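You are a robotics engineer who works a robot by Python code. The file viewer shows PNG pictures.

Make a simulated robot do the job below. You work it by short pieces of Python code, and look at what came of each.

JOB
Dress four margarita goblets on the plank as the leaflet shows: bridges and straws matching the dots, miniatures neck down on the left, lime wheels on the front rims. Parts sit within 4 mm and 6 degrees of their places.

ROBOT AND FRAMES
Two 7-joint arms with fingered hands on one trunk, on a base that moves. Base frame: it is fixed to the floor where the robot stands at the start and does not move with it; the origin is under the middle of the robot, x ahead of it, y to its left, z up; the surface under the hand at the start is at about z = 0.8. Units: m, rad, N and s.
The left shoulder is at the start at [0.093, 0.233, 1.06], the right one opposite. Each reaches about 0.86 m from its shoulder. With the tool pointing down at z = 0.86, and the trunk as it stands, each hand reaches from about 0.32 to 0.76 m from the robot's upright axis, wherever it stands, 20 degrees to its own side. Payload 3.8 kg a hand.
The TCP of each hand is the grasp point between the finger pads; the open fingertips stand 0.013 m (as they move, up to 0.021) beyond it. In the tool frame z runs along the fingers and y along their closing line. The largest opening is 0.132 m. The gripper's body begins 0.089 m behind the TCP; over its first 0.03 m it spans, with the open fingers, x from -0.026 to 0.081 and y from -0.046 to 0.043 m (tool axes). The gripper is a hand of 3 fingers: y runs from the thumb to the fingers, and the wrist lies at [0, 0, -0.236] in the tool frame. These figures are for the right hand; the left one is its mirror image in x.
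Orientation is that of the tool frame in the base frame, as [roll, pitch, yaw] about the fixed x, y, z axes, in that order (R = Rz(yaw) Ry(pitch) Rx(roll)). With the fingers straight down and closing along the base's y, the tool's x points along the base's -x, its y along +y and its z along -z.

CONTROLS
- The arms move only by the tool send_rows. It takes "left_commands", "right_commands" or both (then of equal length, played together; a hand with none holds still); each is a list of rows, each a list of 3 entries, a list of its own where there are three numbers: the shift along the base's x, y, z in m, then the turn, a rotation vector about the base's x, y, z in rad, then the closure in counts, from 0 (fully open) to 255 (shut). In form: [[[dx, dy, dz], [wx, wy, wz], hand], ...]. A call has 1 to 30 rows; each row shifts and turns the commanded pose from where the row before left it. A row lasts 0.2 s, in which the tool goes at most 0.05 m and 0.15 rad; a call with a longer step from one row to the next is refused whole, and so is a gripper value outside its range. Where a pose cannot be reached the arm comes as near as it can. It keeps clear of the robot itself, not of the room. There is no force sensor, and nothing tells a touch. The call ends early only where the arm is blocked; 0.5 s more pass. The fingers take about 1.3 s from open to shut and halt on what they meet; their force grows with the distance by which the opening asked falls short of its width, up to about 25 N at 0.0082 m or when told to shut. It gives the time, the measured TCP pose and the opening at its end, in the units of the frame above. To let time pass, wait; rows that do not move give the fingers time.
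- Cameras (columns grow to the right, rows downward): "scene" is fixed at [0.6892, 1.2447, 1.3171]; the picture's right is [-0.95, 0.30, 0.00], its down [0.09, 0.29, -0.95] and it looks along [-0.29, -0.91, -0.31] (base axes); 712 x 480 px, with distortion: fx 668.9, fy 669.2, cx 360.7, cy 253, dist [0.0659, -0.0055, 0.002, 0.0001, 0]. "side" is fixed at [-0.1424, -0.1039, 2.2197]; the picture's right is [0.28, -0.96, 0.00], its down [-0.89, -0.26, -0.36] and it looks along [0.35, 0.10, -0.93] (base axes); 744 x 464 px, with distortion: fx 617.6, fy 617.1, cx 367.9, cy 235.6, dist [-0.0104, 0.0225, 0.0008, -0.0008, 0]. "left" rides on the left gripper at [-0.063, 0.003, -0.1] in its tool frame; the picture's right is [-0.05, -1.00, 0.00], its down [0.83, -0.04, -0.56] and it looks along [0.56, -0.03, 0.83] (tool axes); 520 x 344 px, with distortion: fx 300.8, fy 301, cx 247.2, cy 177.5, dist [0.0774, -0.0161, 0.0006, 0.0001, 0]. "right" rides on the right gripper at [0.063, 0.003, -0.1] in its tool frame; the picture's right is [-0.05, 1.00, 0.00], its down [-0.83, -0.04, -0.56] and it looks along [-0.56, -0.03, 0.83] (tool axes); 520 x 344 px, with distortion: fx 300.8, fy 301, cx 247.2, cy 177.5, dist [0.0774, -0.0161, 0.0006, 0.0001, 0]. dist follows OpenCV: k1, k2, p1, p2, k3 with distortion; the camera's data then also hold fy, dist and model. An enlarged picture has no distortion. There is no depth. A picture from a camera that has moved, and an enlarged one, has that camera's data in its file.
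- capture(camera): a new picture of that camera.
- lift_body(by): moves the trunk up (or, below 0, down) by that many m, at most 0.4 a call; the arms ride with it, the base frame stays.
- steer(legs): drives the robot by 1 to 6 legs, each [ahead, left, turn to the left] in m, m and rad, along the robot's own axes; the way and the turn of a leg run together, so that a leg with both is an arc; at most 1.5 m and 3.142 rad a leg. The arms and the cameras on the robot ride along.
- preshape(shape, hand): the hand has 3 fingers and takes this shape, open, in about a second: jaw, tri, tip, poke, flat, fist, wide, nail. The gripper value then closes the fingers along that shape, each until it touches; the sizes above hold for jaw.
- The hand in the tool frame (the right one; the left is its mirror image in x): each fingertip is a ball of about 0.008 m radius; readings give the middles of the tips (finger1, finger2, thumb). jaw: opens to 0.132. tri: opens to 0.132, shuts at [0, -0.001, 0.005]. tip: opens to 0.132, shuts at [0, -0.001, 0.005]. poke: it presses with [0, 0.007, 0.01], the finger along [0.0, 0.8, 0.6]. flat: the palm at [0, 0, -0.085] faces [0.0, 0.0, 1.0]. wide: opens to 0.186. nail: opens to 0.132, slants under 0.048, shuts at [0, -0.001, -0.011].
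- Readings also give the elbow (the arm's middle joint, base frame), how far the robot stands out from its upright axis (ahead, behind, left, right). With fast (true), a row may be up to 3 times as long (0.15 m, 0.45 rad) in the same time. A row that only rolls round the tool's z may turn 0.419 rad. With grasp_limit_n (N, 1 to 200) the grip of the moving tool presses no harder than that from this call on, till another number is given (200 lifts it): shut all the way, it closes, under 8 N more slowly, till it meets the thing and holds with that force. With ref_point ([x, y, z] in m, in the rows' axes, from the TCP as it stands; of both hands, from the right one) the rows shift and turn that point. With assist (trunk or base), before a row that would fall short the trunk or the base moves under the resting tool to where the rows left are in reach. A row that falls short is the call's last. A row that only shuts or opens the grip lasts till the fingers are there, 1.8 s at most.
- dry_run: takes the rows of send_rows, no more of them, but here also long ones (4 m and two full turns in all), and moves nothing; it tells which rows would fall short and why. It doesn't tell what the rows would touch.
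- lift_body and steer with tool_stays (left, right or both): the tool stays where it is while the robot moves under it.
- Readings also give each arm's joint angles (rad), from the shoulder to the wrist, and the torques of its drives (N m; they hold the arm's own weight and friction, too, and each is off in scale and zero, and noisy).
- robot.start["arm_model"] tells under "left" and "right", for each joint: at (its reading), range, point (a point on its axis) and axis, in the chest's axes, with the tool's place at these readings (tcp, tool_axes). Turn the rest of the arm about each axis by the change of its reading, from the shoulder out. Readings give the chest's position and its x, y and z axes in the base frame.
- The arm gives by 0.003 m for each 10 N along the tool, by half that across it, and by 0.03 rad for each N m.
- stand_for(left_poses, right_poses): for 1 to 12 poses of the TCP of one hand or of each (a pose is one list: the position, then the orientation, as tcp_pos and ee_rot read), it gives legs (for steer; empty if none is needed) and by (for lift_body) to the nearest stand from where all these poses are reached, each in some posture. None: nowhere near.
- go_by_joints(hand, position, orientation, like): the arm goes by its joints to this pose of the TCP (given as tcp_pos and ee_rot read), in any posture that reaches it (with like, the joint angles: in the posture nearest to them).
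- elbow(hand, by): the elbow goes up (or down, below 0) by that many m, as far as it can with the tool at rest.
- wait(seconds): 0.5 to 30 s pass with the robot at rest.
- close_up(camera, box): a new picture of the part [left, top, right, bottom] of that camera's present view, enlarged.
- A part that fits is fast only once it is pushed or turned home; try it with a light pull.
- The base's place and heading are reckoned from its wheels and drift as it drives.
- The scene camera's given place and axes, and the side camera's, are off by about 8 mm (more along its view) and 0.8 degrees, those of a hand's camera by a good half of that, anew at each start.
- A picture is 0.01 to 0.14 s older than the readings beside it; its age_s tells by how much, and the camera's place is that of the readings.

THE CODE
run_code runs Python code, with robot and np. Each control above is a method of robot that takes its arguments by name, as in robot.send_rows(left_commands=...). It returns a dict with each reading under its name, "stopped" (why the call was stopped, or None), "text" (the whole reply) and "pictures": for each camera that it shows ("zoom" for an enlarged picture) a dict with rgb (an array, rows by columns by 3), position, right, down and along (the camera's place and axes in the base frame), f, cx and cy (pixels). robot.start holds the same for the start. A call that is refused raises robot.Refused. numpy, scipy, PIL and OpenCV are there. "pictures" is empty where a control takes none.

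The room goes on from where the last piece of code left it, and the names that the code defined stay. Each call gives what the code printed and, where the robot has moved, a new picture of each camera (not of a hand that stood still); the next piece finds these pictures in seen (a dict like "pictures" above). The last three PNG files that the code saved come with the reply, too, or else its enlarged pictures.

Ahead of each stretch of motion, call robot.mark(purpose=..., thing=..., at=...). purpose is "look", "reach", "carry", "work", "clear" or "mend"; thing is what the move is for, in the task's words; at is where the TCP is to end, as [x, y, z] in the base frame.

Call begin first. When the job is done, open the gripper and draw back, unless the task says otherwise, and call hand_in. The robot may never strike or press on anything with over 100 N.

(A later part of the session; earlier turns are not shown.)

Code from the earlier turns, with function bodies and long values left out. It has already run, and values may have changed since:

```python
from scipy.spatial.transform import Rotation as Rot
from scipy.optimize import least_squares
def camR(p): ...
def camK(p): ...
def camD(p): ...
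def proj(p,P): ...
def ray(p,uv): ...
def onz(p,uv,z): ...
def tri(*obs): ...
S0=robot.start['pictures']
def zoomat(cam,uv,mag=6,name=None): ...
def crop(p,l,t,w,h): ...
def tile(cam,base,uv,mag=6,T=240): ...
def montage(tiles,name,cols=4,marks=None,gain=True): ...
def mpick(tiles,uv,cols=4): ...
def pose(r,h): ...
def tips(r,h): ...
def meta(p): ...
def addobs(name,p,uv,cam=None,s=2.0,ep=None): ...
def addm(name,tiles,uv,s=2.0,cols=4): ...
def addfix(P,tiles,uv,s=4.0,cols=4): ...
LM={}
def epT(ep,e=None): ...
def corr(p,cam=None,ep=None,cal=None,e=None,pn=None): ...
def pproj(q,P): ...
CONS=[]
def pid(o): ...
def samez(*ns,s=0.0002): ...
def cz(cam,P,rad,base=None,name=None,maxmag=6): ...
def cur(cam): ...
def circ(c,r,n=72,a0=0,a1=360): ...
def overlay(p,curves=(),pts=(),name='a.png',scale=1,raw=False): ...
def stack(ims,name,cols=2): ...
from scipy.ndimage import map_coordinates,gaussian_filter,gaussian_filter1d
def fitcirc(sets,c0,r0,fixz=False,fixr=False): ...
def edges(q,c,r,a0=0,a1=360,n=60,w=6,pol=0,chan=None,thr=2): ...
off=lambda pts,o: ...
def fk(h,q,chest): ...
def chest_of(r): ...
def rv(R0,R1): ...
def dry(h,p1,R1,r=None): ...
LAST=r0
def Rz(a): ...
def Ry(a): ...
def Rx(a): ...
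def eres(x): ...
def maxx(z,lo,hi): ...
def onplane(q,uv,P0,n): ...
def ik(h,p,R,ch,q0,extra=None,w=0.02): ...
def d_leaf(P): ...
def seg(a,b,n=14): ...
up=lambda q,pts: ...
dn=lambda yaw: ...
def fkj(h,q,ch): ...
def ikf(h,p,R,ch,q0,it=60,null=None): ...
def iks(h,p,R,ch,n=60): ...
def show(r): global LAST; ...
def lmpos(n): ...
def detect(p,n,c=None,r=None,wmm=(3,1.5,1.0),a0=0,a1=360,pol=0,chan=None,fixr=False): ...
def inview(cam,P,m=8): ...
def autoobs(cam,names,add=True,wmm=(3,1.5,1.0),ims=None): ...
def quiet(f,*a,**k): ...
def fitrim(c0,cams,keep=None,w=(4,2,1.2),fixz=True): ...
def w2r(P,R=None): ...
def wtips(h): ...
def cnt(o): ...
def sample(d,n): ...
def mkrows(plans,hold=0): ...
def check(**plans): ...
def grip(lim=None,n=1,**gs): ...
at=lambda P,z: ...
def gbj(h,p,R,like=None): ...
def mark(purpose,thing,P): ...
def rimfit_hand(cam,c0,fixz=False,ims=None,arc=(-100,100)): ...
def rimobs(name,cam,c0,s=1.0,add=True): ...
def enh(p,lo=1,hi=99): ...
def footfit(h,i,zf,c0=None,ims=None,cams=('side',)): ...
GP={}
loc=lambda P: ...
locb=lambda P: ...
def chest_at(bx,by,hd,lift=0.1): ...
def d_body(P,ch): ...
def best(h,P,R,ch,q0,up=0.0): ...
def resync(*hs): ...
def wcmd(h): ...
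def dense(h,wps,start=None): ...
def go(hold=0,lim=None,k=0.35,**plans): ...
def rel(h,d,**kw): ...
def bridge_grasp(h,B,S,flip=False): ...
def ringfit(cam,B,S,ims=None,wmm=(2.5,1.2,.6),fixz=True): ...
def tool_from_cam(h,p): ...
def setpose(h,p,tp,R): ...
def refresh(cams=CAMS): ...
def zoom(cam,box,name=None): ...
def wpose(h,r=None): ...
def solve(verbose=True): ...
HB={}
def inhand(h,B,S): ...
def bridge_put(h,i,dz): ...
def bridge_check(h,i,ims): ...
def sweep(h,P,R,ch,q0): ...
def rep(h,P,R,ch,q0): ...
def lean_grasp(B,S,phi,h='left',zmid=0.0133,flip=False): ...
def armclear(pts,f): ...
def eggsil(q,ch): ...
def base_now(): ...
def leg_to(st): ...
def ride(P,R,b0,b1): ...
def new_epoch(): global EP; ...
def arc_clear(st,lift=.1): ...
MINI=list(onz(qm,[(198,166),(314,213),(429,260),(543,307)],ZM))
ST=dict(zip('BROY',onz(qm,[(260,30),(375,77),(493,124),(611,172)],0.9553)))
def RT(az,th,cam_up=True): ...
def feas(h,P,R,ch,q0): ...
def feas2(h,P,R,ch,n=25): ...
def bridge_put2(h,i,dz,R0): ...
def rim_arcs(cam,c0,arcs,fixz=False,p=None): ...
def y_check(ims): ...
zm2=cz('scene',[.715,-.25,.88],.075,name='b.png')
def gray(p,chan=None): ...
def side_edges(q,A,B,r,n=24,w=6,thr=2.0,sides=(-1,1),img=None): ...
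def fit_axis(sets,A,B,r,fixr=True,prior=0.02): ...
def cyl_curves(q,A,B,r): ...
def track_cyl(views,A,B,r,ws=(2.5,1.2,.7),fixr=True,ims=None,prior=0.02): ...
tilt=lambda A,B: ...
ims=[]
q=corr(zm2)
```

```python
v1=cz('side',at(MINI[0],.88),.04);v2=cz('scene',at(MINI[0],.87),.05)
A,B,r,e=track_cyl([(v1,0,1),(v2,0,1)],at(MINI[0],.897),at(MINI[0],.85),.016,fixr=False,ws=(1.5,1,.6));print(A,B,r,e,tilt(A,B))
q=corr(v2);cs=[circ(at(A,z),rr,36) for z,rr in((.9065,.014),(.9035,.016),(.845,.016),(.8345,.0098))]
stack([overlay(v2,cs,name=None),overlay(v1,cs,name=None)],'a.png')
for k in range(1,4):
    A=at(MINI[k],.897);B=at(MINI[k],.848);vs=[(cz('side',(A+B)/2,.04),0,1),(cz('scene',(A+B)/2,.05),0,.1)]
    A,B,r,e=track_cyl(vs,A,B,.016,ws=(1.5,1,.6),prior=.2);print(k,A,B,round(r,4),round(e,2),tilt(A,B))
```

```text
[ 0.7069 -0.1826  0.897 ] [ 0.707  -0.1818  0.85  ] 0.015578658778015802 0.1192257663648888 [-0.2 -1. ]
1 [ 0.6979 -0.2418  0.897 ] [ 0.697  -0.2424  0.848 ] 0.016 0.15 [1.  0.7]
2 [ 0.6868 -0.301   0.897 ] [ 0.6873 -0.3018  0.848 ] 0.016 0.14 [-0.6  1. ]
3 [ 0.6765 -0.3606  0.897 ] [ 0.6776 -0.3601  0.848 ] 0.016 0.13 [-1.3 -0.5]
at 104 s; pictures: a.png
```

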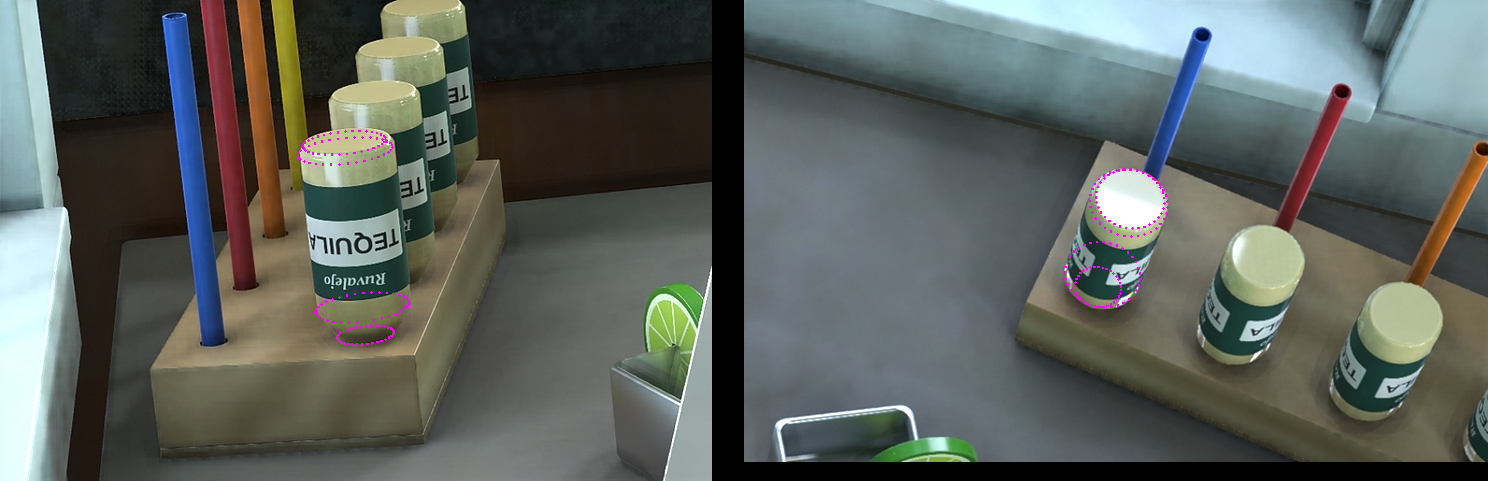

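```python
MINI=[np.array([x,y,.906]) for x,y in((.707,-.1822),(.6972,-.2418),(.687,-.3012),(.6768,-.3605))];RM=.0156
csd=corr(S0['side'],'side');print('counter',tri((corr(S0['scene'],'scene'),(343,204)),(csd,(561,364))),onz(csd,[(583,250),(600,165)],.925))
TH=55
def mini_grasp(k,az):
    R=RT(az,TH);return at(MINI[k],.906-.019)-.005*R[:,2],R
ch=chest_of(LAST)
def d_set(P,top=1.06):
    P=np.atleast_2d(P);d=[]
    for i in range(4):
        for c,r,zt in((GP[i][:2],.06,.992),(GP[i][:2]+[0,.029],.017,top),(GP[i][:2],.005,top-.01)):
            d.append(np.hypot(np.maximum(0,np.linalg.norm(P[:,:2]-c,axis=1)-r),np.maximum(0,P[:,2]-zt)))
    return np.min(d,0)
def rep2(h,P,R,ch,q0):
    o=sorted(sweep(h,np.array(P),R,ch,np.array(q0,float)),key=lambda x:x[0][2]);o=o[::max(1,len(o)//6)]
    return ' | '.join('q3 %.1f q6 %.1f q7 %.1f ez %.2f c %.3f'%(q[2],q[5],q[6],pts[3][2],armclear(pts,d_set)) for q,pts in o)
for k,az in((3,10),(0,15)): print(k,rep2('right',*mini_grasp(k,az),ch,[1.6,1.2,-1.4,1.3,-1.2,.8,-1]))
for i in(0,3): print('put',i,rep2('right',at(GP[i],1.08)+[0,.025,0],RT(90,TH),ch,[2,1.4,-1.2,2.2,-1.2,1.5,-1.7]))
```

```text
counter (array([ 0.1891, -0.4408,  0.9054]), [0.0078, 0.0078]) [[ 0.4419 -0.4372  0.925 ]
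 [ 0.6663 -0.4425  0.925 ]]
3 q3 -2.0 q6 0.2 q7 0.2 ez 1.19 c 0.109 | q3 -1.7 q6 0.3 q7 -0.3 ez 1.17 c 0.105 | q3 -1.3 q6 0.4 q7 -0.7 ez 1.12 c 0.096 | q3 -0.7 q6 0.6 q7 -1.0 ez 1.06 c 0.068 | q3 -0.3 q6 0.8 q7 -1.4 ez 0.99 c 0.016 | q3 0.2 q6 1.0 q7 -1.7 ez 0.93 c -0.042 | q3 0.6 q6 1.2 q7 -2.1 ez 0.92 c -0.050
0 q3 -2.3 q6 0.3 q7 0.6 ez 1.21 c 0.087 | q3 -2.0 q6 0.3 q7 0.1 ez 1.19 c 0.072 | q3 -1.6 q6 0.4 q7 -0.3 ez 1.14 c 0.048 | q3 -1.2 q6 0.6 q7 -0.7 ez 1.09 c 0.016 | q3 -0.7 q6 0.8 q7 -1.0 ez 1.02 c -0.016 | q3 -0.3 q6 0.9 q7 -1.3 ez 0.97 c -0.050
put 0 q3 -2.0 q6 0.1 q7 0.2 ez 1.38 c 0.123 | q3 -1.9 q6 0.2 q7 -0.3 ez 1.36 c 0.123 | q3 -1.7 q6 0.3 q7 -0.7 ez 1.32 c 0.123 | q3 -1.2 q6 0.6 q7 -1.0 ez 1.23 c 0.098 | q3 -0.8 q6 1.0 q7 -1.1 ez 1.11 c 0.013 | q3 -0.5 q6 1.5 q7 -1.3 ez 1.00 c -0.043 | q3 -0.3 q6 1.9 q7 -1.5 ez 0.94 c -0.050
put 3 q3 -2.3 q6 1.5 q7 -2.6 ez 1.10 c 0.195 | q3 -2.2 q6 1.5 q7 -2.6 ez 1.12 c 0.195 | q3 -2.2 q6 1.4 q7 -2.7 ez 1.14 c 0.195 | q3 -2.1 q6 1.4 q7 -2.8 ez 1.16 c 0.195 | q3 -2.1 q6 1.3 q7 -2.8 ez 1.17 c 0.195 | q3 -2.0 q6 1.3 q7 -2.9 ez 1.19 c 0.195 | q3 -1.9 q6 1.3 q7 -2.9 ez 1.21 c 0.195 | q3 -1.8 q6 1.2 q7 -3.0 ez 1.22 c 0.195
at 104 s; pictures: none, as the robot has not moved
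```

```python
OPM=cnt(.046)
def to_mini(k,az,p0=None):
    P,R=mini_grasp(k,az);z=R[:,2]
    return [dict(p=P-z*.10+[0,0,.05],R=R,g=OPM,b=.05),dict(p=P-z*.035,b=.02,v=.03),dict(p=P,v=.012)]
def mini_to(k,az,i,azp):
    P,R=mini_grasp(k,az);Rp=RT(azp,TH);T=np.array([GP[i][0],GP[i][1]+.029,.994+.080])-.005*Rp[:,2]
    return [dict(p=P+[0,0,.04],v=.012,b=.008),dict(p=P+[-.06,0,.10],b=.05),dict(p=[.40,T[1]-.02,T[2]+.012],R=RT(azp-20,TH),b=.07),dict(p=T+[0,0,.012],R=Rp,b=.01),dict(p=T,v=.01)]
p0=wcmd('right')[0]
start=[dict(p=at(p0,1.06),b=.03,v=.025),dict(p=[.40,-.20,1.07],R=RT(40,30),b=.08)]
for k,az,i,azp in((3,8,0,90),(2,10,1,90),(1,10,2,90),(0,10,3,90),(0,10,3,70)):
    print(k,i,azp,end=' ');check(right=start+to_mini(k,az)+mini_to(k,az,i,azp))
```

```text
3 0 90 49 rows: every row is in reach
2 1 90 45 rows: every row is in reach
1 2 90 45 rows: every row is in reach
0 3 90 45 rows: every row is in reach
0 3 70 44 rows: every row is in reach
at 104 s; pictures: scene, side
```

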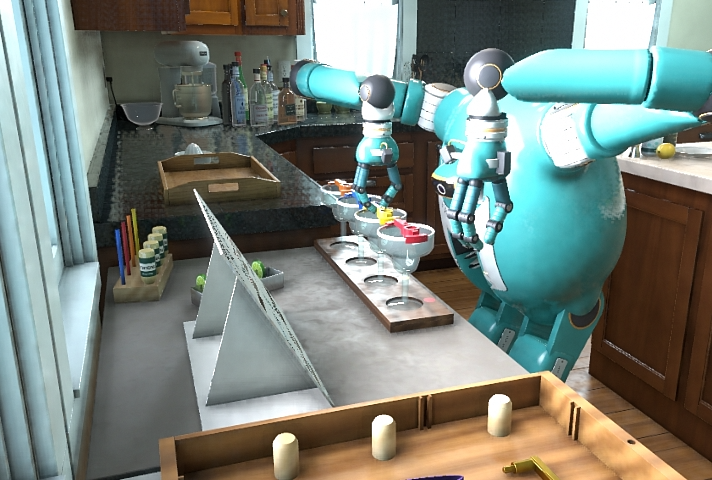

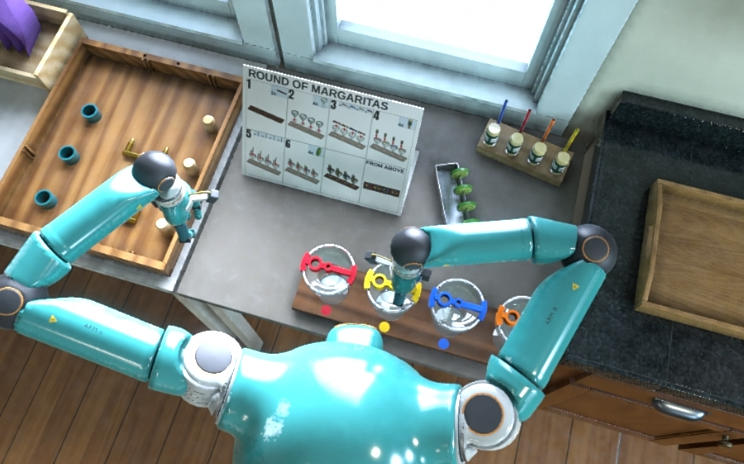

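```python
mark('clear','yellow bridge',at(p0,1.06))
go(k=0,right=[rel('right',[0,0,.0015],v=.002,g=cnt(.02))],hold=1)
p0=wcmd('right')[0]
start=[dict(p=at(p0,1.06),b=.03,v=.025),dict(p=[.42,-.22,1.07],R=RT(40,30),b=.08)]
k,az=3,8;w=to_mini(k,az);P,R=mini_grasp(k,az)
pl=dict(right=start+[w[0],dict(p=P-R[:,2]*.05+[0,0,.012],v=.03)])
mark('reach','miniature',P)
if check(**pl): go(**pl)
refresh()
def armnow(h='right',f=None):
    return round(float(armclear(fk(h,LAST[h+'_joint angles'],chest_of(LAST))[2],f or d_set)),3)
print('arm clear',armnow())
BR={}
for i,n in enumerate('rybo'):
    B,S,p=quiet(ringfit,'side',at(GP[i],.9903)+[0,.029,0],at(GP[i],.9903),wmm=(2.5,1.2,.8));BR[i]=(B,S);u=B-S
    print(i,B,S,((S-GP[i])*1000).round(1),round(np.degrees(np.arctan2(u[1],u[0]))-90,1))
ims=[];A,B,r_,e=track_cyl([(cz('right',at(MINI[k],.875),.04),0,1),(cz('side',at(MINI[k],.88),.04),0,1)],at(MINI[k],.897),at(MINI[k],.85),RM,ims=ims,ws=(3,1.5,.7),prior=.1);print(A,B,e,(A-MINI[k])*1000);stack(ims,'a.png')
```

```text
stopped None t 105.1 base [-0.0842, -0.0393, 0.109] chest [-0.075, -0.0382, 1.1527] 15.6
left [0.2206, 0.3792, 1.0409] [3.135, 0.0, 1.911] open 0.0211 q [1.513, 1.911, -1.018, 2.143, -1.201, 1.583, -2.257] el [-0.0482, 0.5088, 1.2632]
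right [0.2239, -0.0748, 0.9878] [-3.139, -0.003, 1.552] open 0.016 q [1.904, 0.932, -1.258, 2.314, -1.347, 1.504, -1.213] el [0.2984, -0.3643, 1.2339]
  err right [ 0.3  1.1 -0.6] [0.11 0.1  0.02] n 2
22 rows: every row is in reach
stopped None t 109.9 base [-0.0842, -0.0393, 0.109] chest [-0.0745, -0.0386, 1.1514] 15.8
left [0.2205, 0.3792, 1.0407] [3.137, 0.0, 1.911] open 0.0211 q [1.517, 1.911, -1.014, 2.143, -1.199, 1.588, -2.257] el [-0.0474, 0.5089, 1.2627]
right [0.6288, -0.3703, 0.9299] [3.137, -0.956, 0.134] open 0.0464 q [1.274, 1.44, -1.241, 1.628, -2.409, 0.511, -0.501] el [0.1882, -0.5316, 1.1544]
  err right [ 0.5 -0.6 -0.6] [-0.18  0.2  -0.2 ] n 22
arm clear 0.117
0 [0.2265 0.1182 0.9903] [0.2264 0.0891 0.9903] [ 0.6  0.5 12.7] -0.1
1 [ 0.2268 -0.0228  0.9903] [ 0.227  -0.0518  0.9903] [ 0.1  1.1 12.7] 0.2
2 [ 0.2266 -0.1628  0.9903] [ 0.2267 -0.1919  0.9903] [-0.1  0.  12.8] 0.3
3 [ 0.2276 -0.3048  0.9903] [ 0.2282 -0.3338  0.9903] [ 0.2 -1.2 12.6] 1.0
[ 0.6716 -0.3588  0.897 ] [ 0.677  -0.3592  0.85  ] 0.1604073255221626 [-5.1965  1.6555 -9.    ]
at 110 s; pictures: scene, right, side, a.png
```

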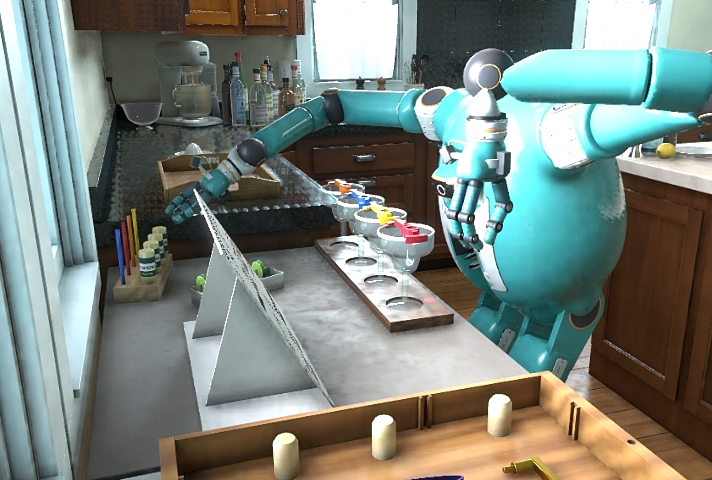

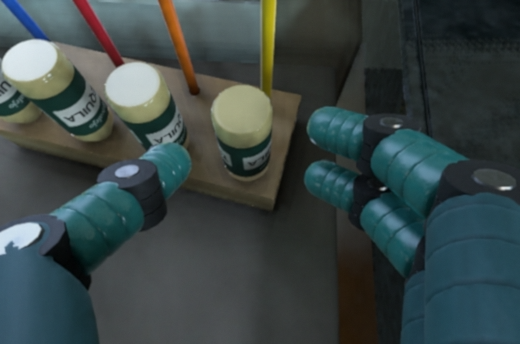

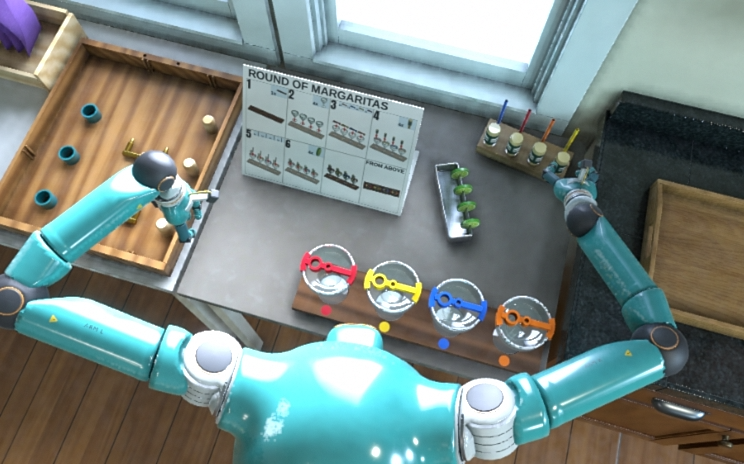

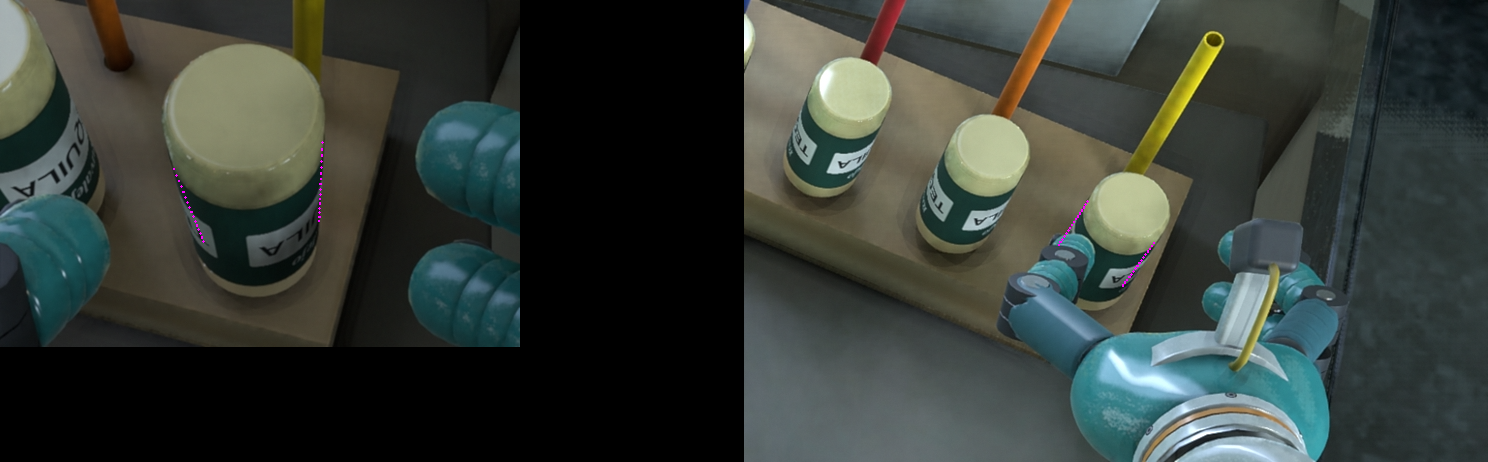

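```python
def mini_top(p,c,fixz=True,ws=(3,1.5,.7)):
    "fit far arc of the rounded top edge; c = top centre"
    q=corr(p);c=np.array(c,float);ppm=q['f']/((c-q['position'])@q['along'])/1000
    a=np.degrees(np.arctan2(*(c-q['position'])[[1,0]]));cc=c-[0,0,.002]
    for w in ws:
        ee=edges(q,cc,.0152,a-105,a+105,w=max(2.5,w*ppm),pol=-1,thr=1.0);cc,r_,e=fitcirc([(q,ee)],cc,.0152,fixz,True)
    return cc+[0,0,.002],e
ims=[]
for kk in(3,2):
    for cam in('right','side'):
        p=cz(cam,at(MINI[kk],.885),.04);c,e=mini_top(p,MINI[kk]);print(kk,cam,((c-MINI[kk])*1000).round(1),round(e,2))
        if kk==3: ims.append(overlay(p,[circ(c-[0,0,.002],.0152,36),circ(at(c,.845),RM,36)],name=None))
stack(ims,'a.png')
```

```text
3 right [-1.7  2.   0. ] 0.15
3 side [-0.8  0.7  0. ] 0.17
2 right [-0.7  2.3  0. ] 0.13
2 side [-0.3  0.5  0. ] 0.15
at 110 s; pictures: a.png
```

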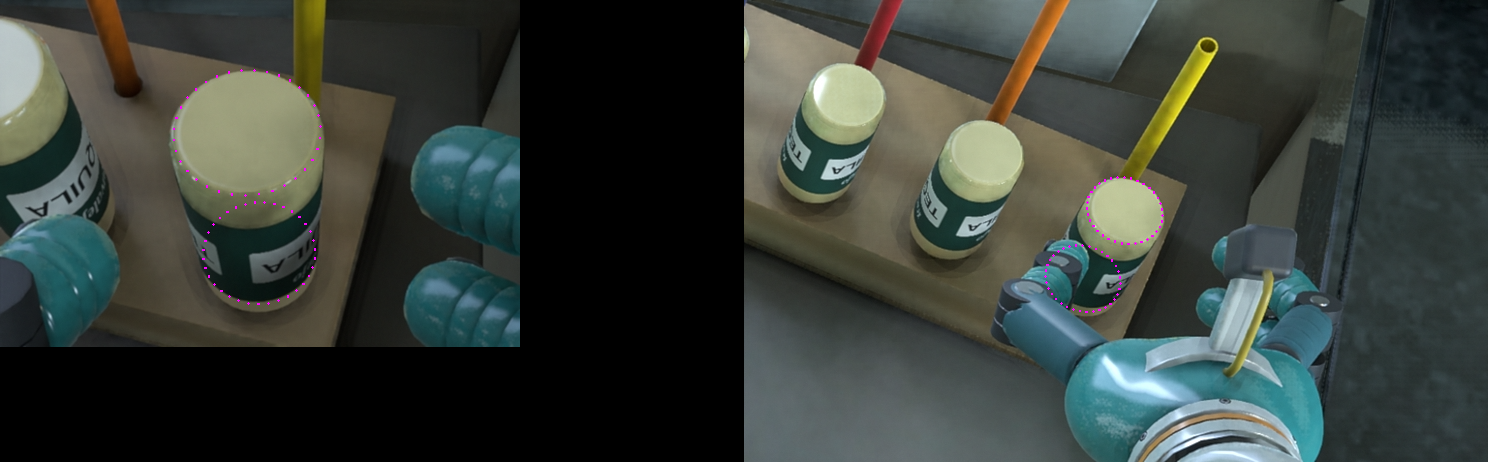

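```python
for kk in(3,2,1):
    n='m%d'%kk;LM[n]=MINI[kk].copy()
    for cam in('right','side'):
        p=cz(cam,at(MINI[kk],.885),.04);c,e=mini_top(p,MINI[kk]);addobs(n,p,proj(corr(p),c)[0],cam,s=1.5)
    CONS.append(lambda X,n=n:(X[n][2]-.906)/.001)
solve(False);print([LM['m%d'%kk] for kk in(1,2,3)])
for kk in(1,2,3): MINI[kk]=at(LM['m%d'%kk],.906)
P,R=mini_grasp(k,az)
pl=dict(right=[dict(p=P-R[:,2]*.025,R=R,b=.015,v=.02),dict(p=P,v=.012)])
if check(**pl): go(**pl)
refresh();print('arm',armnow())
def mini_rel(k,ims=None):
    p=cz('right',at(MINI[k],.89),.035);c,e=mini_top(p,MINI[k]);pp,Rm=wpose('right');mid=pp+.005*Rm[:,2]
    print('mini-mid mm',((c-mid)*1000).round(1),round(e,2))
    if ims is not None: ims.append(overlay(p,[circ(c-[0,0,.002],.0152,36),circ(at(c,.845),RM,36)],name=None))
    return c,mid
ims=[];c,mid=mini_rel(k,ims);ims.append(overlay(cz('scene',P,.05),[],wtips('right'),name=None));stack(ims,'a.png')
```

```text
rms 0.333
scene [ 0.0006 -0.0089 -0.0066  0.0068  0.0018  0.0098] 
side [ 0.0007  0.0016 -0.0037  0.0003  0.0003  0.0001] 
left [ 0.0015 -0.0014  0.0039  0.0005 -0.0047  0.0073] 
right [-0.0008  0.0016  0.0019  0.0035  0.0012  0.0065] 
ep 1 [0.0008 0.0001 0.0013] [0.0006 0.0007 0.0015]
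ep 2 [0.0019 0.0007 0.0044] [0.0008 0.001  0.0023]
ep 3 [0.0021 0.0013 0.    ] [0.0021 0.0027 0.0297]
ep 4 [0.0031 0.0007 0.0034] [0.0016 0.0012 0.0031]
[array([ 0.6967, -0.2413,  0.9066]), array([ 0.6866, -0.3005,  0.9061]), array([ 0.6756, -0.3597,  0.9058])]
5 rows: every row is in reach
stopped None t 111.3 base [-0.0842, -0.0393, 0.109] chest [-0.0745, -0.0385, 1.1514] 15.8
left [0.2206, 0.3792, 1.0406] [3.137, 0.0, 1.911] open 0.0211 q [1.517, 1.911, -1.014, 2.143, -1.199, 1.588, -2.257] el [-0.0474, 0.5089, 1.2627]
right [0.6691, -0.3617, 0.8906] [3.136, -0.958, 0.137] open 0.0464 q [1.278, 1.274, -1.267, 1.396, -2.396, 0.44, -0.569] el [0.2211, -0.5025, 1.1248]
  err right [1.8 0.7 0.7] [-0.2   0.08 -0.22] n 5
arm 0.097
mini-mid mm [-0.8  0.  18.8] 0.14
at 111 s; pictures: scene, right, side, a.png
```

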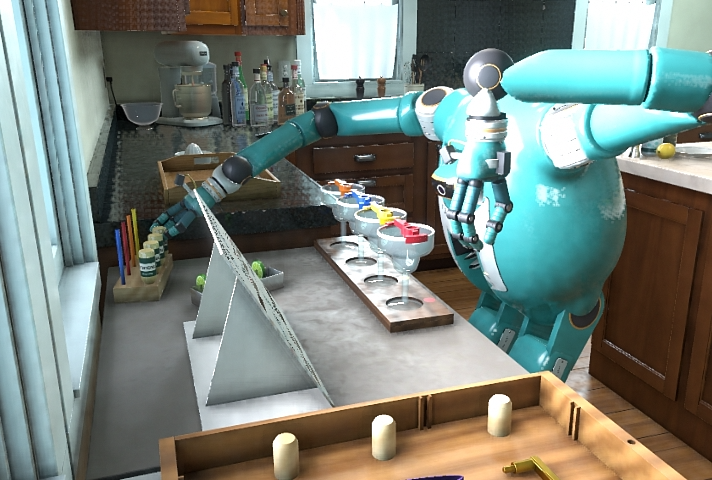

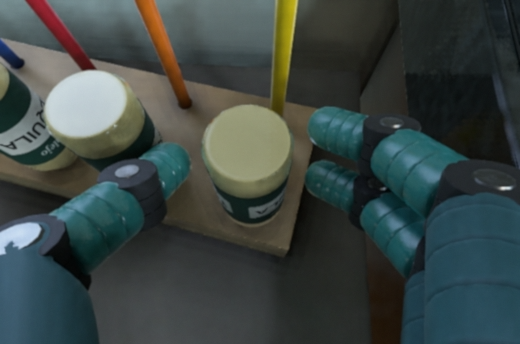

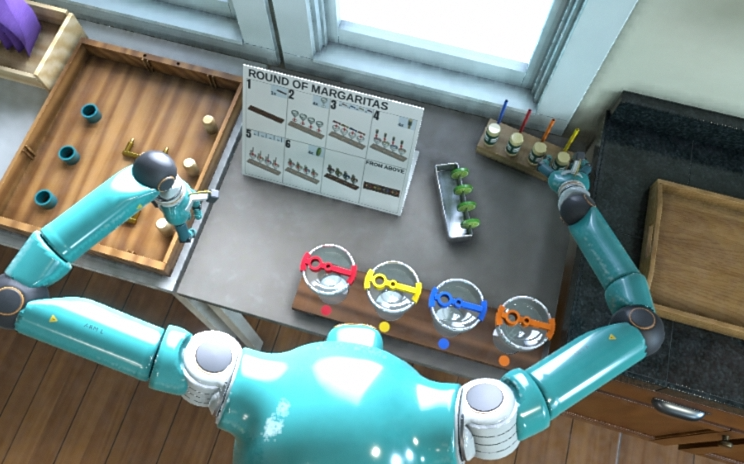

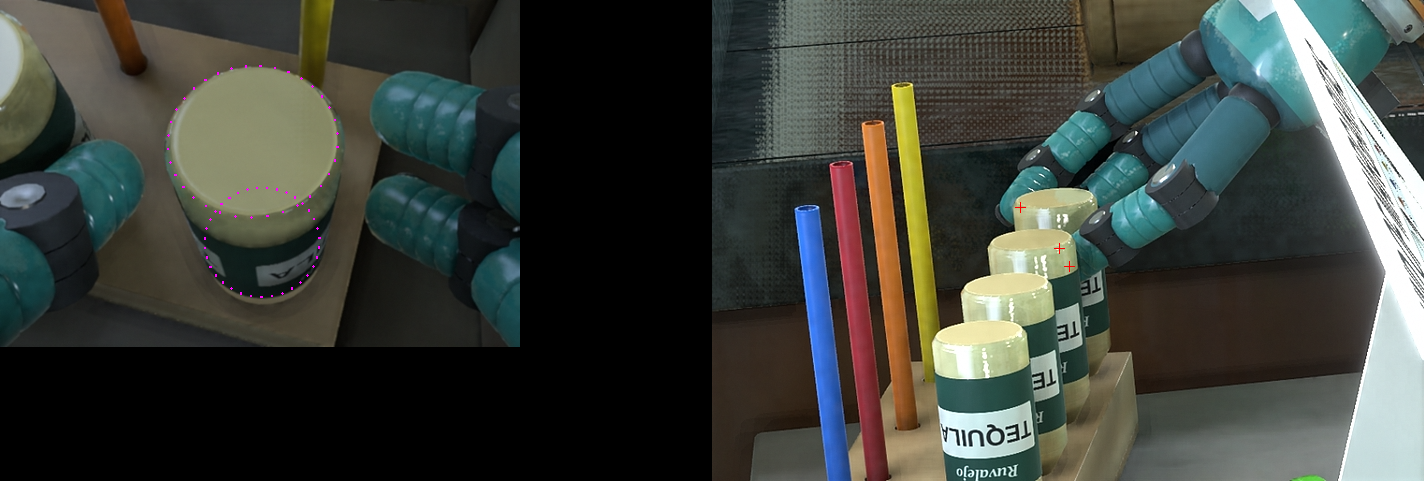

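```python
grip(lim=9,right=255)
refresh(['right']);ims=[];c,mid=mini_rel(k,ims)
pp,Rm=wpose('right');HM=dict(top=Rm.T@(c-pp),n=Rm.T@np.array([0,0,1.]))
mark('carry','miniature',[GP[0][0],GP[0][1]+.029,1.04])
if .024<LAST['right_opening']<.034: go(right=[rel('right',[0,0,.045],v=.012)])
refresh();pp,Rm=wpose('right');top=pp+Rm@HM['top']
p=cz('right',top-[0,0,.02],.035);c,e=mini_top(p,top);print('slip',((c-top)*1000).round(1));ims.append(overlay(p,[circ(c-[0,0,.002],.0152,36),circ(c-[0,0,.061],RM,36)],name=None))
zs=cz('scene',top-[0,0,.05],.06);ims.append(overlay(zs,cyl_curves(corr(zs),top,top-[0,0,.1],RM),name=None));ims.append(cz('side',top-[0,0,.05],.05))
stack(ims,'a.png')
```

```text
stopped None t 112.6 base [-0.0842, -0.0393, 0.109] chest [-0.0744, -0.0386, 1.1514] 15.8
left [0.221, 0.3806, 1.0405] [3.137, 0.0, 1.911] open 0.0211 q [1.517, 1.911, -1.014, 2.143, -1.199, 1.588, -2.257] el [-0.0474, 0.5089, 1.2627]
right [0.6688, -0.3622, 0.8906] [3.139, -0.957, 0.134] open 0.029 q [1.278, 1.274, -1.265, 1.398, -2.398, 0.442, -0.567] el [0.2211, -0.5025, 1.1248]
right [[0.0119, 0.0212, 0.0047], [-0.0119, 0.0221, 0.0052], [0.0004, -0.0213, 0.0031]]
mini-mid mm [-1.3 -0.4 18.8] 0.07
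stopped None t 114.1 base [-0.0842, -0.0393, 0.109] chest [-0.0756, -0.0395, 1.1532] 15.5
left [0.2209, 0.3805, 1.0405] [3.137, 0.0, 1.911] open 0.0211 q [1.511, 1.908, -1.019, 2.142, -1.203, 1.585, -2.257] el [-0.0487, 0.509, 1.2636]
right [0.6681, -0.3634, 0.9336] [3.139, -0.957, 0.134] open 0.0286 q [1.372, 1.333, -1.314, 1.449, -2.279, 0.478, -0.628] el [0.2176, -0.5072, 1.156]
  err right [ 0.2 -1.2 -1.5] [-0.04  0.13 -0.17] n 5
slip [ 0.1 -0.3  0. ]
at 114 s; pictures: scene, right, side, a.png
```

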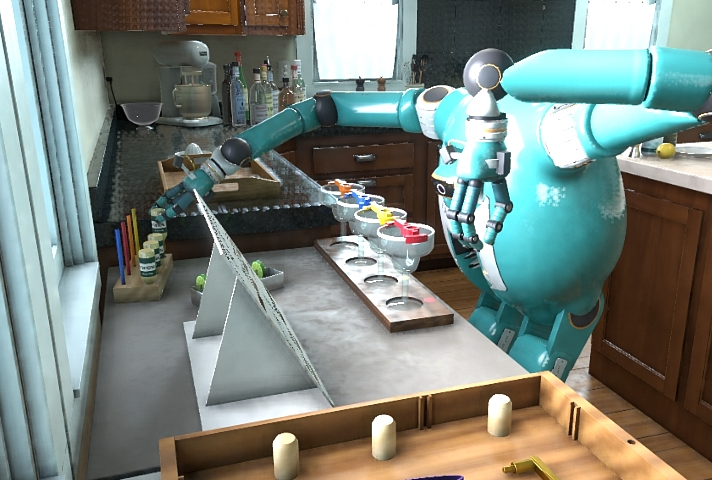

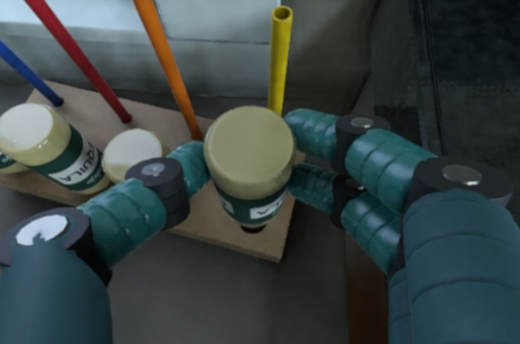

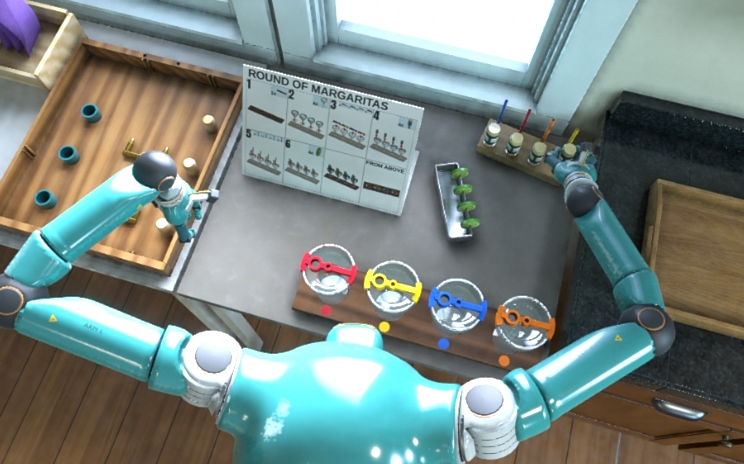

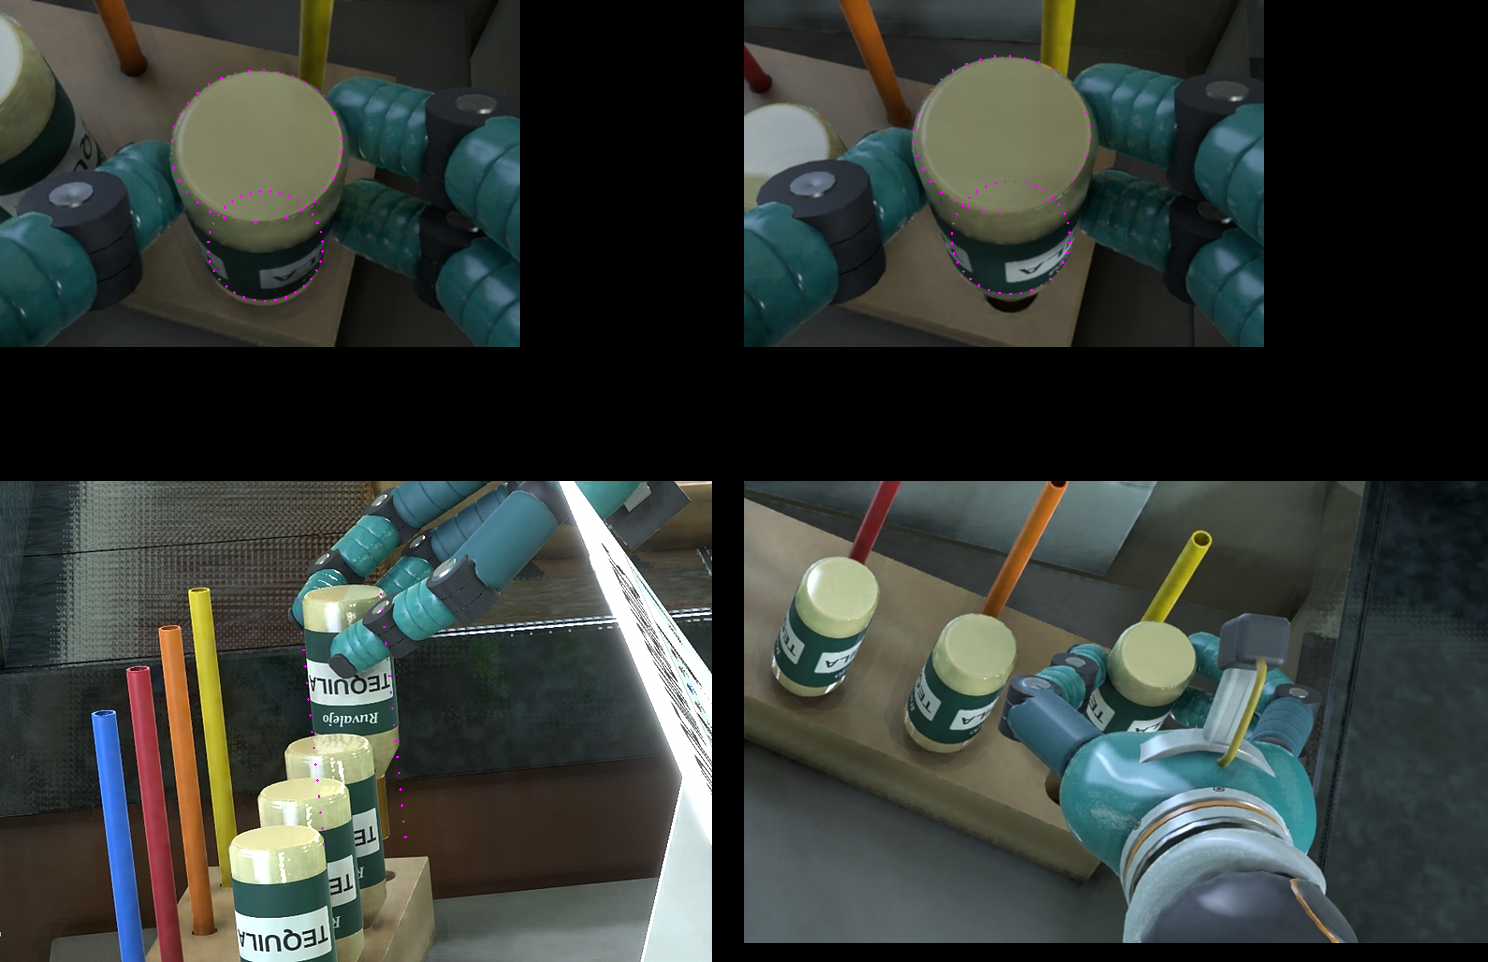

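```python
LMINI=0.099
def mini_put(i,dz,azp=90):
    "TCP pose with the neck end dz above the ring top"
    R0=RT(azp,TH);n=R0@HM['n'];ax=np.cross(n,[0,0,1]);R=Rot.from_rotvec(ax).as_matrix()@R0
    return BR[i][0]+[0,0,dz+LMINI]-R@HM['top'],R
def carry_mini(i,azp=90):
    T,R=mini_put(i,.005,azp);p0=wcmd('right')[0]
    w=[dict(p=p0+[-.07,0,.07],b=.05),dict(p=[.40,(T[1]+p0[1])/2+(.08 if i==0 else .03 if i==1 else -.01),T[2]+.015],R=RT(azp-35,TH),b=.08)]
    return w+[dict(p=T+[0,0,.015],R=R,b=.012),dict(p=T,v=.01)]
i=0;pl=dict(right=carry_mini(i));mark('carry','miniature',pl['right'][-1]['p']-[0,0,.03])
if check(**pl): go(**pl)
def mini_look(i,ims):
    refresh();pp,Rm=wpose('right');top=pp+Rm@HM['top'];n=Rm@HM['n'];bot=top-LMINI*n;print('arm',armnow(),'model top',top,'bot-ring',((bot-BR[i][0])*1000).round(1))
    ph=cz('right',top-[0,0,.02],.035);c,e=mini_top(ph,top);print('slip',((c-top)*1000).round(1))
    p2=cz('right',bot,.022);ps=cz('scene',bot+[0,0,.03],.06,maxmag=8);pd=cz('side',bot+[0,0,.01],.035,maxmag=8)
    for p in(p2,ps,pd):
        q=corr(p);ims.append(overlay(p,cyl_curves(q,top,top-.06*n,RM)+[circ(bot,.009,24),circ(BR[i][0],.015,36)],name=None,scale=1.35 if p is p2 else 1))
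    ims.append(overlay(ph,[circ(c-[0,0,.002],.0152,36)],name=None,scale=1.35))
    return top,bot,p2,ps,pd
ims=[];top,bot,p2,ps,pd=mini_look(i,ims);stack(ims,'a.png')
```

```text
22 rows: every row is in reach
stopped None t 118.9 base [-0.0842, -0.0393, 0.109] chest [-0.0741, -0.0387, 1.1511] 15.7
left [0.2209, 0.3805, 1.0406] [3.137, 0.0, 1.911] open 0.0211 q [1.515, 1.909, -1.016, 2.143, -1.201, 1.587, -2.257] el [-0.0482, 0.5102, 1.26]
right [0.2245, 0.1182, 1.0795] [3.139, -0.959, 1.569] open 0.0286 q [1.826, 0.909, -1.203, 2.327, -1.871, 0.688, -0.976] el [0.3027, -0.366, 1.2102]
  err right [0.9 3.4 1.1] [ 0.03  0.03 -0.03] n 22
arm 0.087 model top [0.2267 0.1207 1.0952] bot-ring [0.2 2.7 5.9]
slip [ 1.1 -0.   0. ]
at 119 s; pictures: scene, right, side, a.png
```

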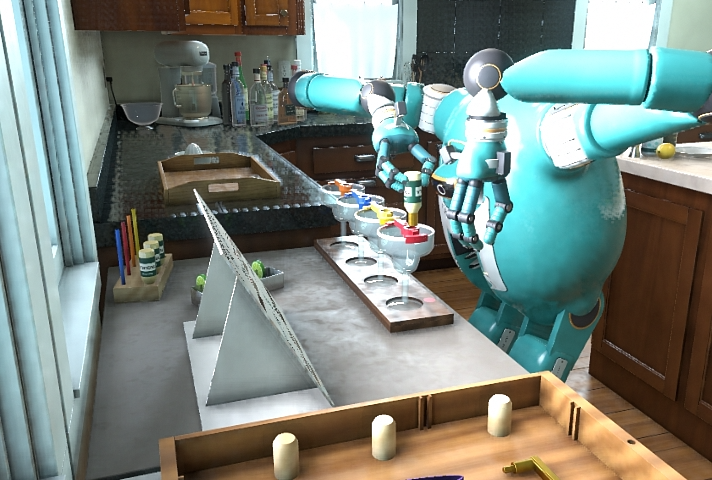

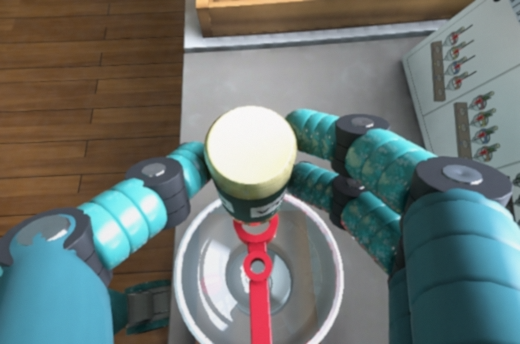

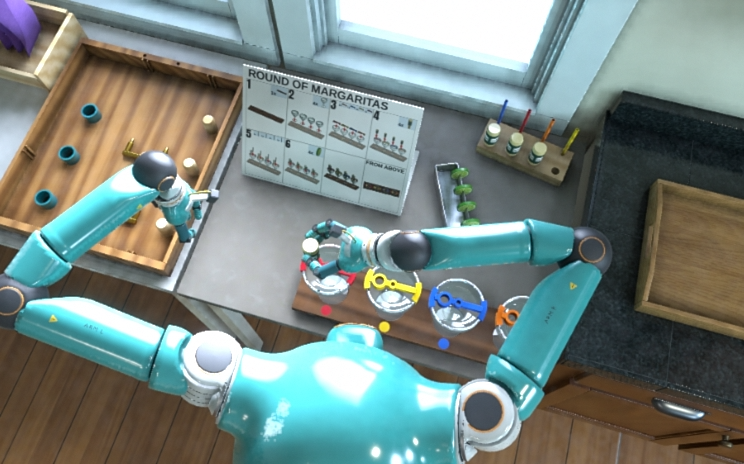

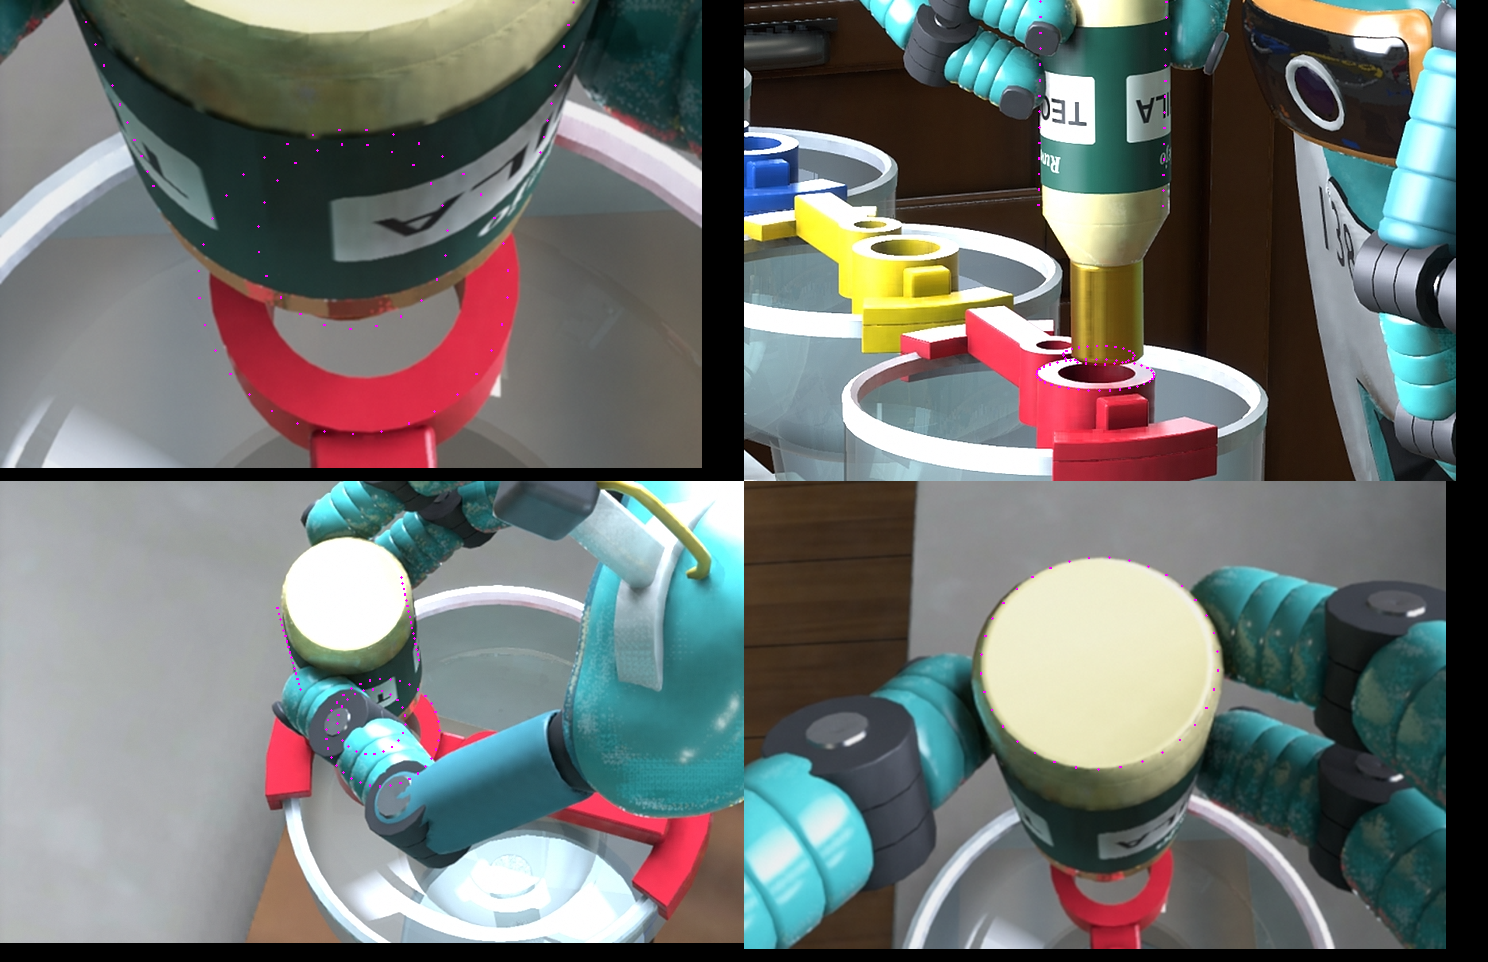

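```python
def frame(n):
    a=np.cross([0,1,0],n);a/=np.linalg.norm(a);return a,np.cross(n,a)
def arc3(c,n,r,a0,a1,N):
    a,b=frame(n);t=np.radians(np.linspace(a0,a1,N));return c+r*(np.outer(np.cos(t),a)+np.outer(np.sin(t),b))
def sil3(q,A,B,r,sg,N):
    u=(B-A)/np.linalg.norm(B-A);v=A-q['position'];v-=u*(v@u);D=np.linalg.norm(v);v/=D;o=r*(sg*np.cross(u,v)*np.sqrt(1-(r/D)**2)-v*r/D);return seg(A+o,B+o,N)
def pj(q,P):
    c=(P-q['position'])@camR(q).T;return c[:,:2]/c[:,2:]*q['f']+[q['cx'],q['cy']]
def find_edges(g,C,w,thr=1.5):
    t=np.gradient(C,axis=0);N=np.c_[t[:,1],-t[:,0]];N/=np.linalg.norm(N,axis=1)[:,None];s=np.arange(-w,w+.01,.25);E=C.copy();ok=np.zeros(len(C),bool)
    for j,(a,n) in enumerate(zip(C,N)):
        X=a+s[:,None]*n
        if X.min()<2 or X[:,0].max()>g.shape[1]-3 or X[:,1].max()>g.shape[0]-3: continue
        pr=np.array([map_coordinates(g[...,k],[X[:,1],X[:,0]],order=1) for k in range(3)]);d=np.linalg.norm(gaussian_filter1d(np.gradient(pr,axis=1)*4,2,axis=1),axis=0)
        d=d*(1-.35*(s/w)**2);m=np.argmax(d)
        if d[m]>thr and 0<m<len(s)-1: E[j]=X[m];ok[j]=True
    return E,N,ok
def model_fit(x0,feats,ws,prior,verbose=False):
    "feats: list of (q,g,fn(x,q)->3D pts,weight). x in m; returns x"
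    x=np.array(x0,float)
    for w in ws:
        D=[]
        for q,g,fn,wt in feats:
            P=fn(x,q);ppm=q['f']/((P.mean(0)-q['position'])@q['along'])/1000;D.append(find_edges(g,pj(q,P),max(2,w*ppm))+(ppm,))
        def res(y,det=False):
            out=[(((pj(q,fn(y,q))-E)*N).sum(1)/ppm*wt)[ok] for (q,g,fn,wt),(E,N,ok,ppm) in zip(feats,D)]
            return out if det else np.r_[np.concatenate(out),(y-x0)/prior*.15]
        x=least_squares(res,x,x_scale=.001,loss='cauchy',f_scale=max(.15,w/6)).x
    if verbose: print('   res',[(len(o),round(float(np.median(np.abs(o))),2) if len(o) else None) for o in res(x,True)])
    return x
azim=lambda q,c:np.degrees(np.arctan2(*(q['position']-c)[[1,0]]))
ZU=np.array([0,0,1.])
def align_to_ring(p,c,r,half=75,ws=(2,1,.6),full=False,verbose=False):
    "shift the camera so that the ring hole it sees lies at c"
    q=corr(p);g=gray(p);a=azim(q,c);h=180 if full else half
    x=model_fit([0,0],[(q,g,lambda x,q:arc3(c+np.r_[x,0],ZU,r,a-h,a+h,40),1)],ws,np.array([.003,.003]),verbose)
    q=dict(q);q['position']=q['position']-np.r_[x,0];return q,g,x
RN=.0089
def mini_fit(i,top,bot,p2,ps,ph=None,ims=None,ws=(3.5,2,1,.6)):
    B=BR[i][0];qh,gh,dh=align_to_ring(p2,B,.0098,70);qs,gs=corr(ps),gray(ps);print('ring seen by hand cam off by',(dh*1000).round(1))
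    def ax(x):
        n=np.r_[x[3:5],LMINI];return x[:3],n/np.linalg.norm(n)
    F=[]
    for sg in(1,-1):
        F.append((qs,gs,lambda x,q,sg=sg:sil3(q,ax(x)[0]+.004*ax(x)[1],ax(x)[0]+.022*ax(x)[1],RN,sg,20),1))
        F.append((qs,gs,lambda x,q,sg=sg:sil3(q,ax(x)[0]+.040*ax(x)[1],ax(x)[0]+.062*ax(x)[1],RM,sg,20),.7))
    a=azim(qs,bot);F.append((qs,gs,lambda x,q,a=a:arc3(*ax(x),RN,a-60,a+60,20),1))
    a=azim(qh,bot);F.append((qh,gh,lambda x,q,a=a:arc3(*ax(x),RN,a-32,a+32,24),1))
    if ph is not None:
        qt=dict(corr(ph));qt['position']=qt['position']-np.r_[dh,0];a=azim(qt,top)+180
        F.append((qt,gray(ph),lambda x,q,a=a:arc3(ax(x)[0]+(LMINI-.002)*ax(x)[1],ax(x)[1],.0152,a-100,a+100,24),.7))
    x0=np.r_[bot-np.r_[dh,0],(top-bot)[:2]];x=model_fit(x0,F,ws,np.array([.004,.004,.002,.003,.003]),True)
    b,n=ax(x);print('neck-ring mm',((b-B)*1000).round(2),'tilt deg',np.degrees(n[:2]).round(2))
    if ims is not None:
        for q in(qh,qs): ims.append(overlay(q,[fn(x,qq)[::2] for qq,g,fn,w in F if qq is q]+[circ(B,.0098,30)],name=None,raw=True,scale=1.35 if q is qh else 1))
    return b,n
ph=cz('right',top-[0,0,.02],.035)
ims=[];b,n=mini_fit(i,top,bot+[-.0018,0,0],p2,ps,ph,ims);stack(ims,'a.png')
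```

```text
ring seen by hand cam off by [1. 0.]
   res [(20, 0.02), (20, 0.21), (20, 0.49), (19, 0.27), (20, 0.1), (24, 0.03), (24, 0.07)]
neck-ring mm [-1.52  3.33  6.27] tilt deg [ 1.28 -0.77]
at 119 s; pictures: a.png
```

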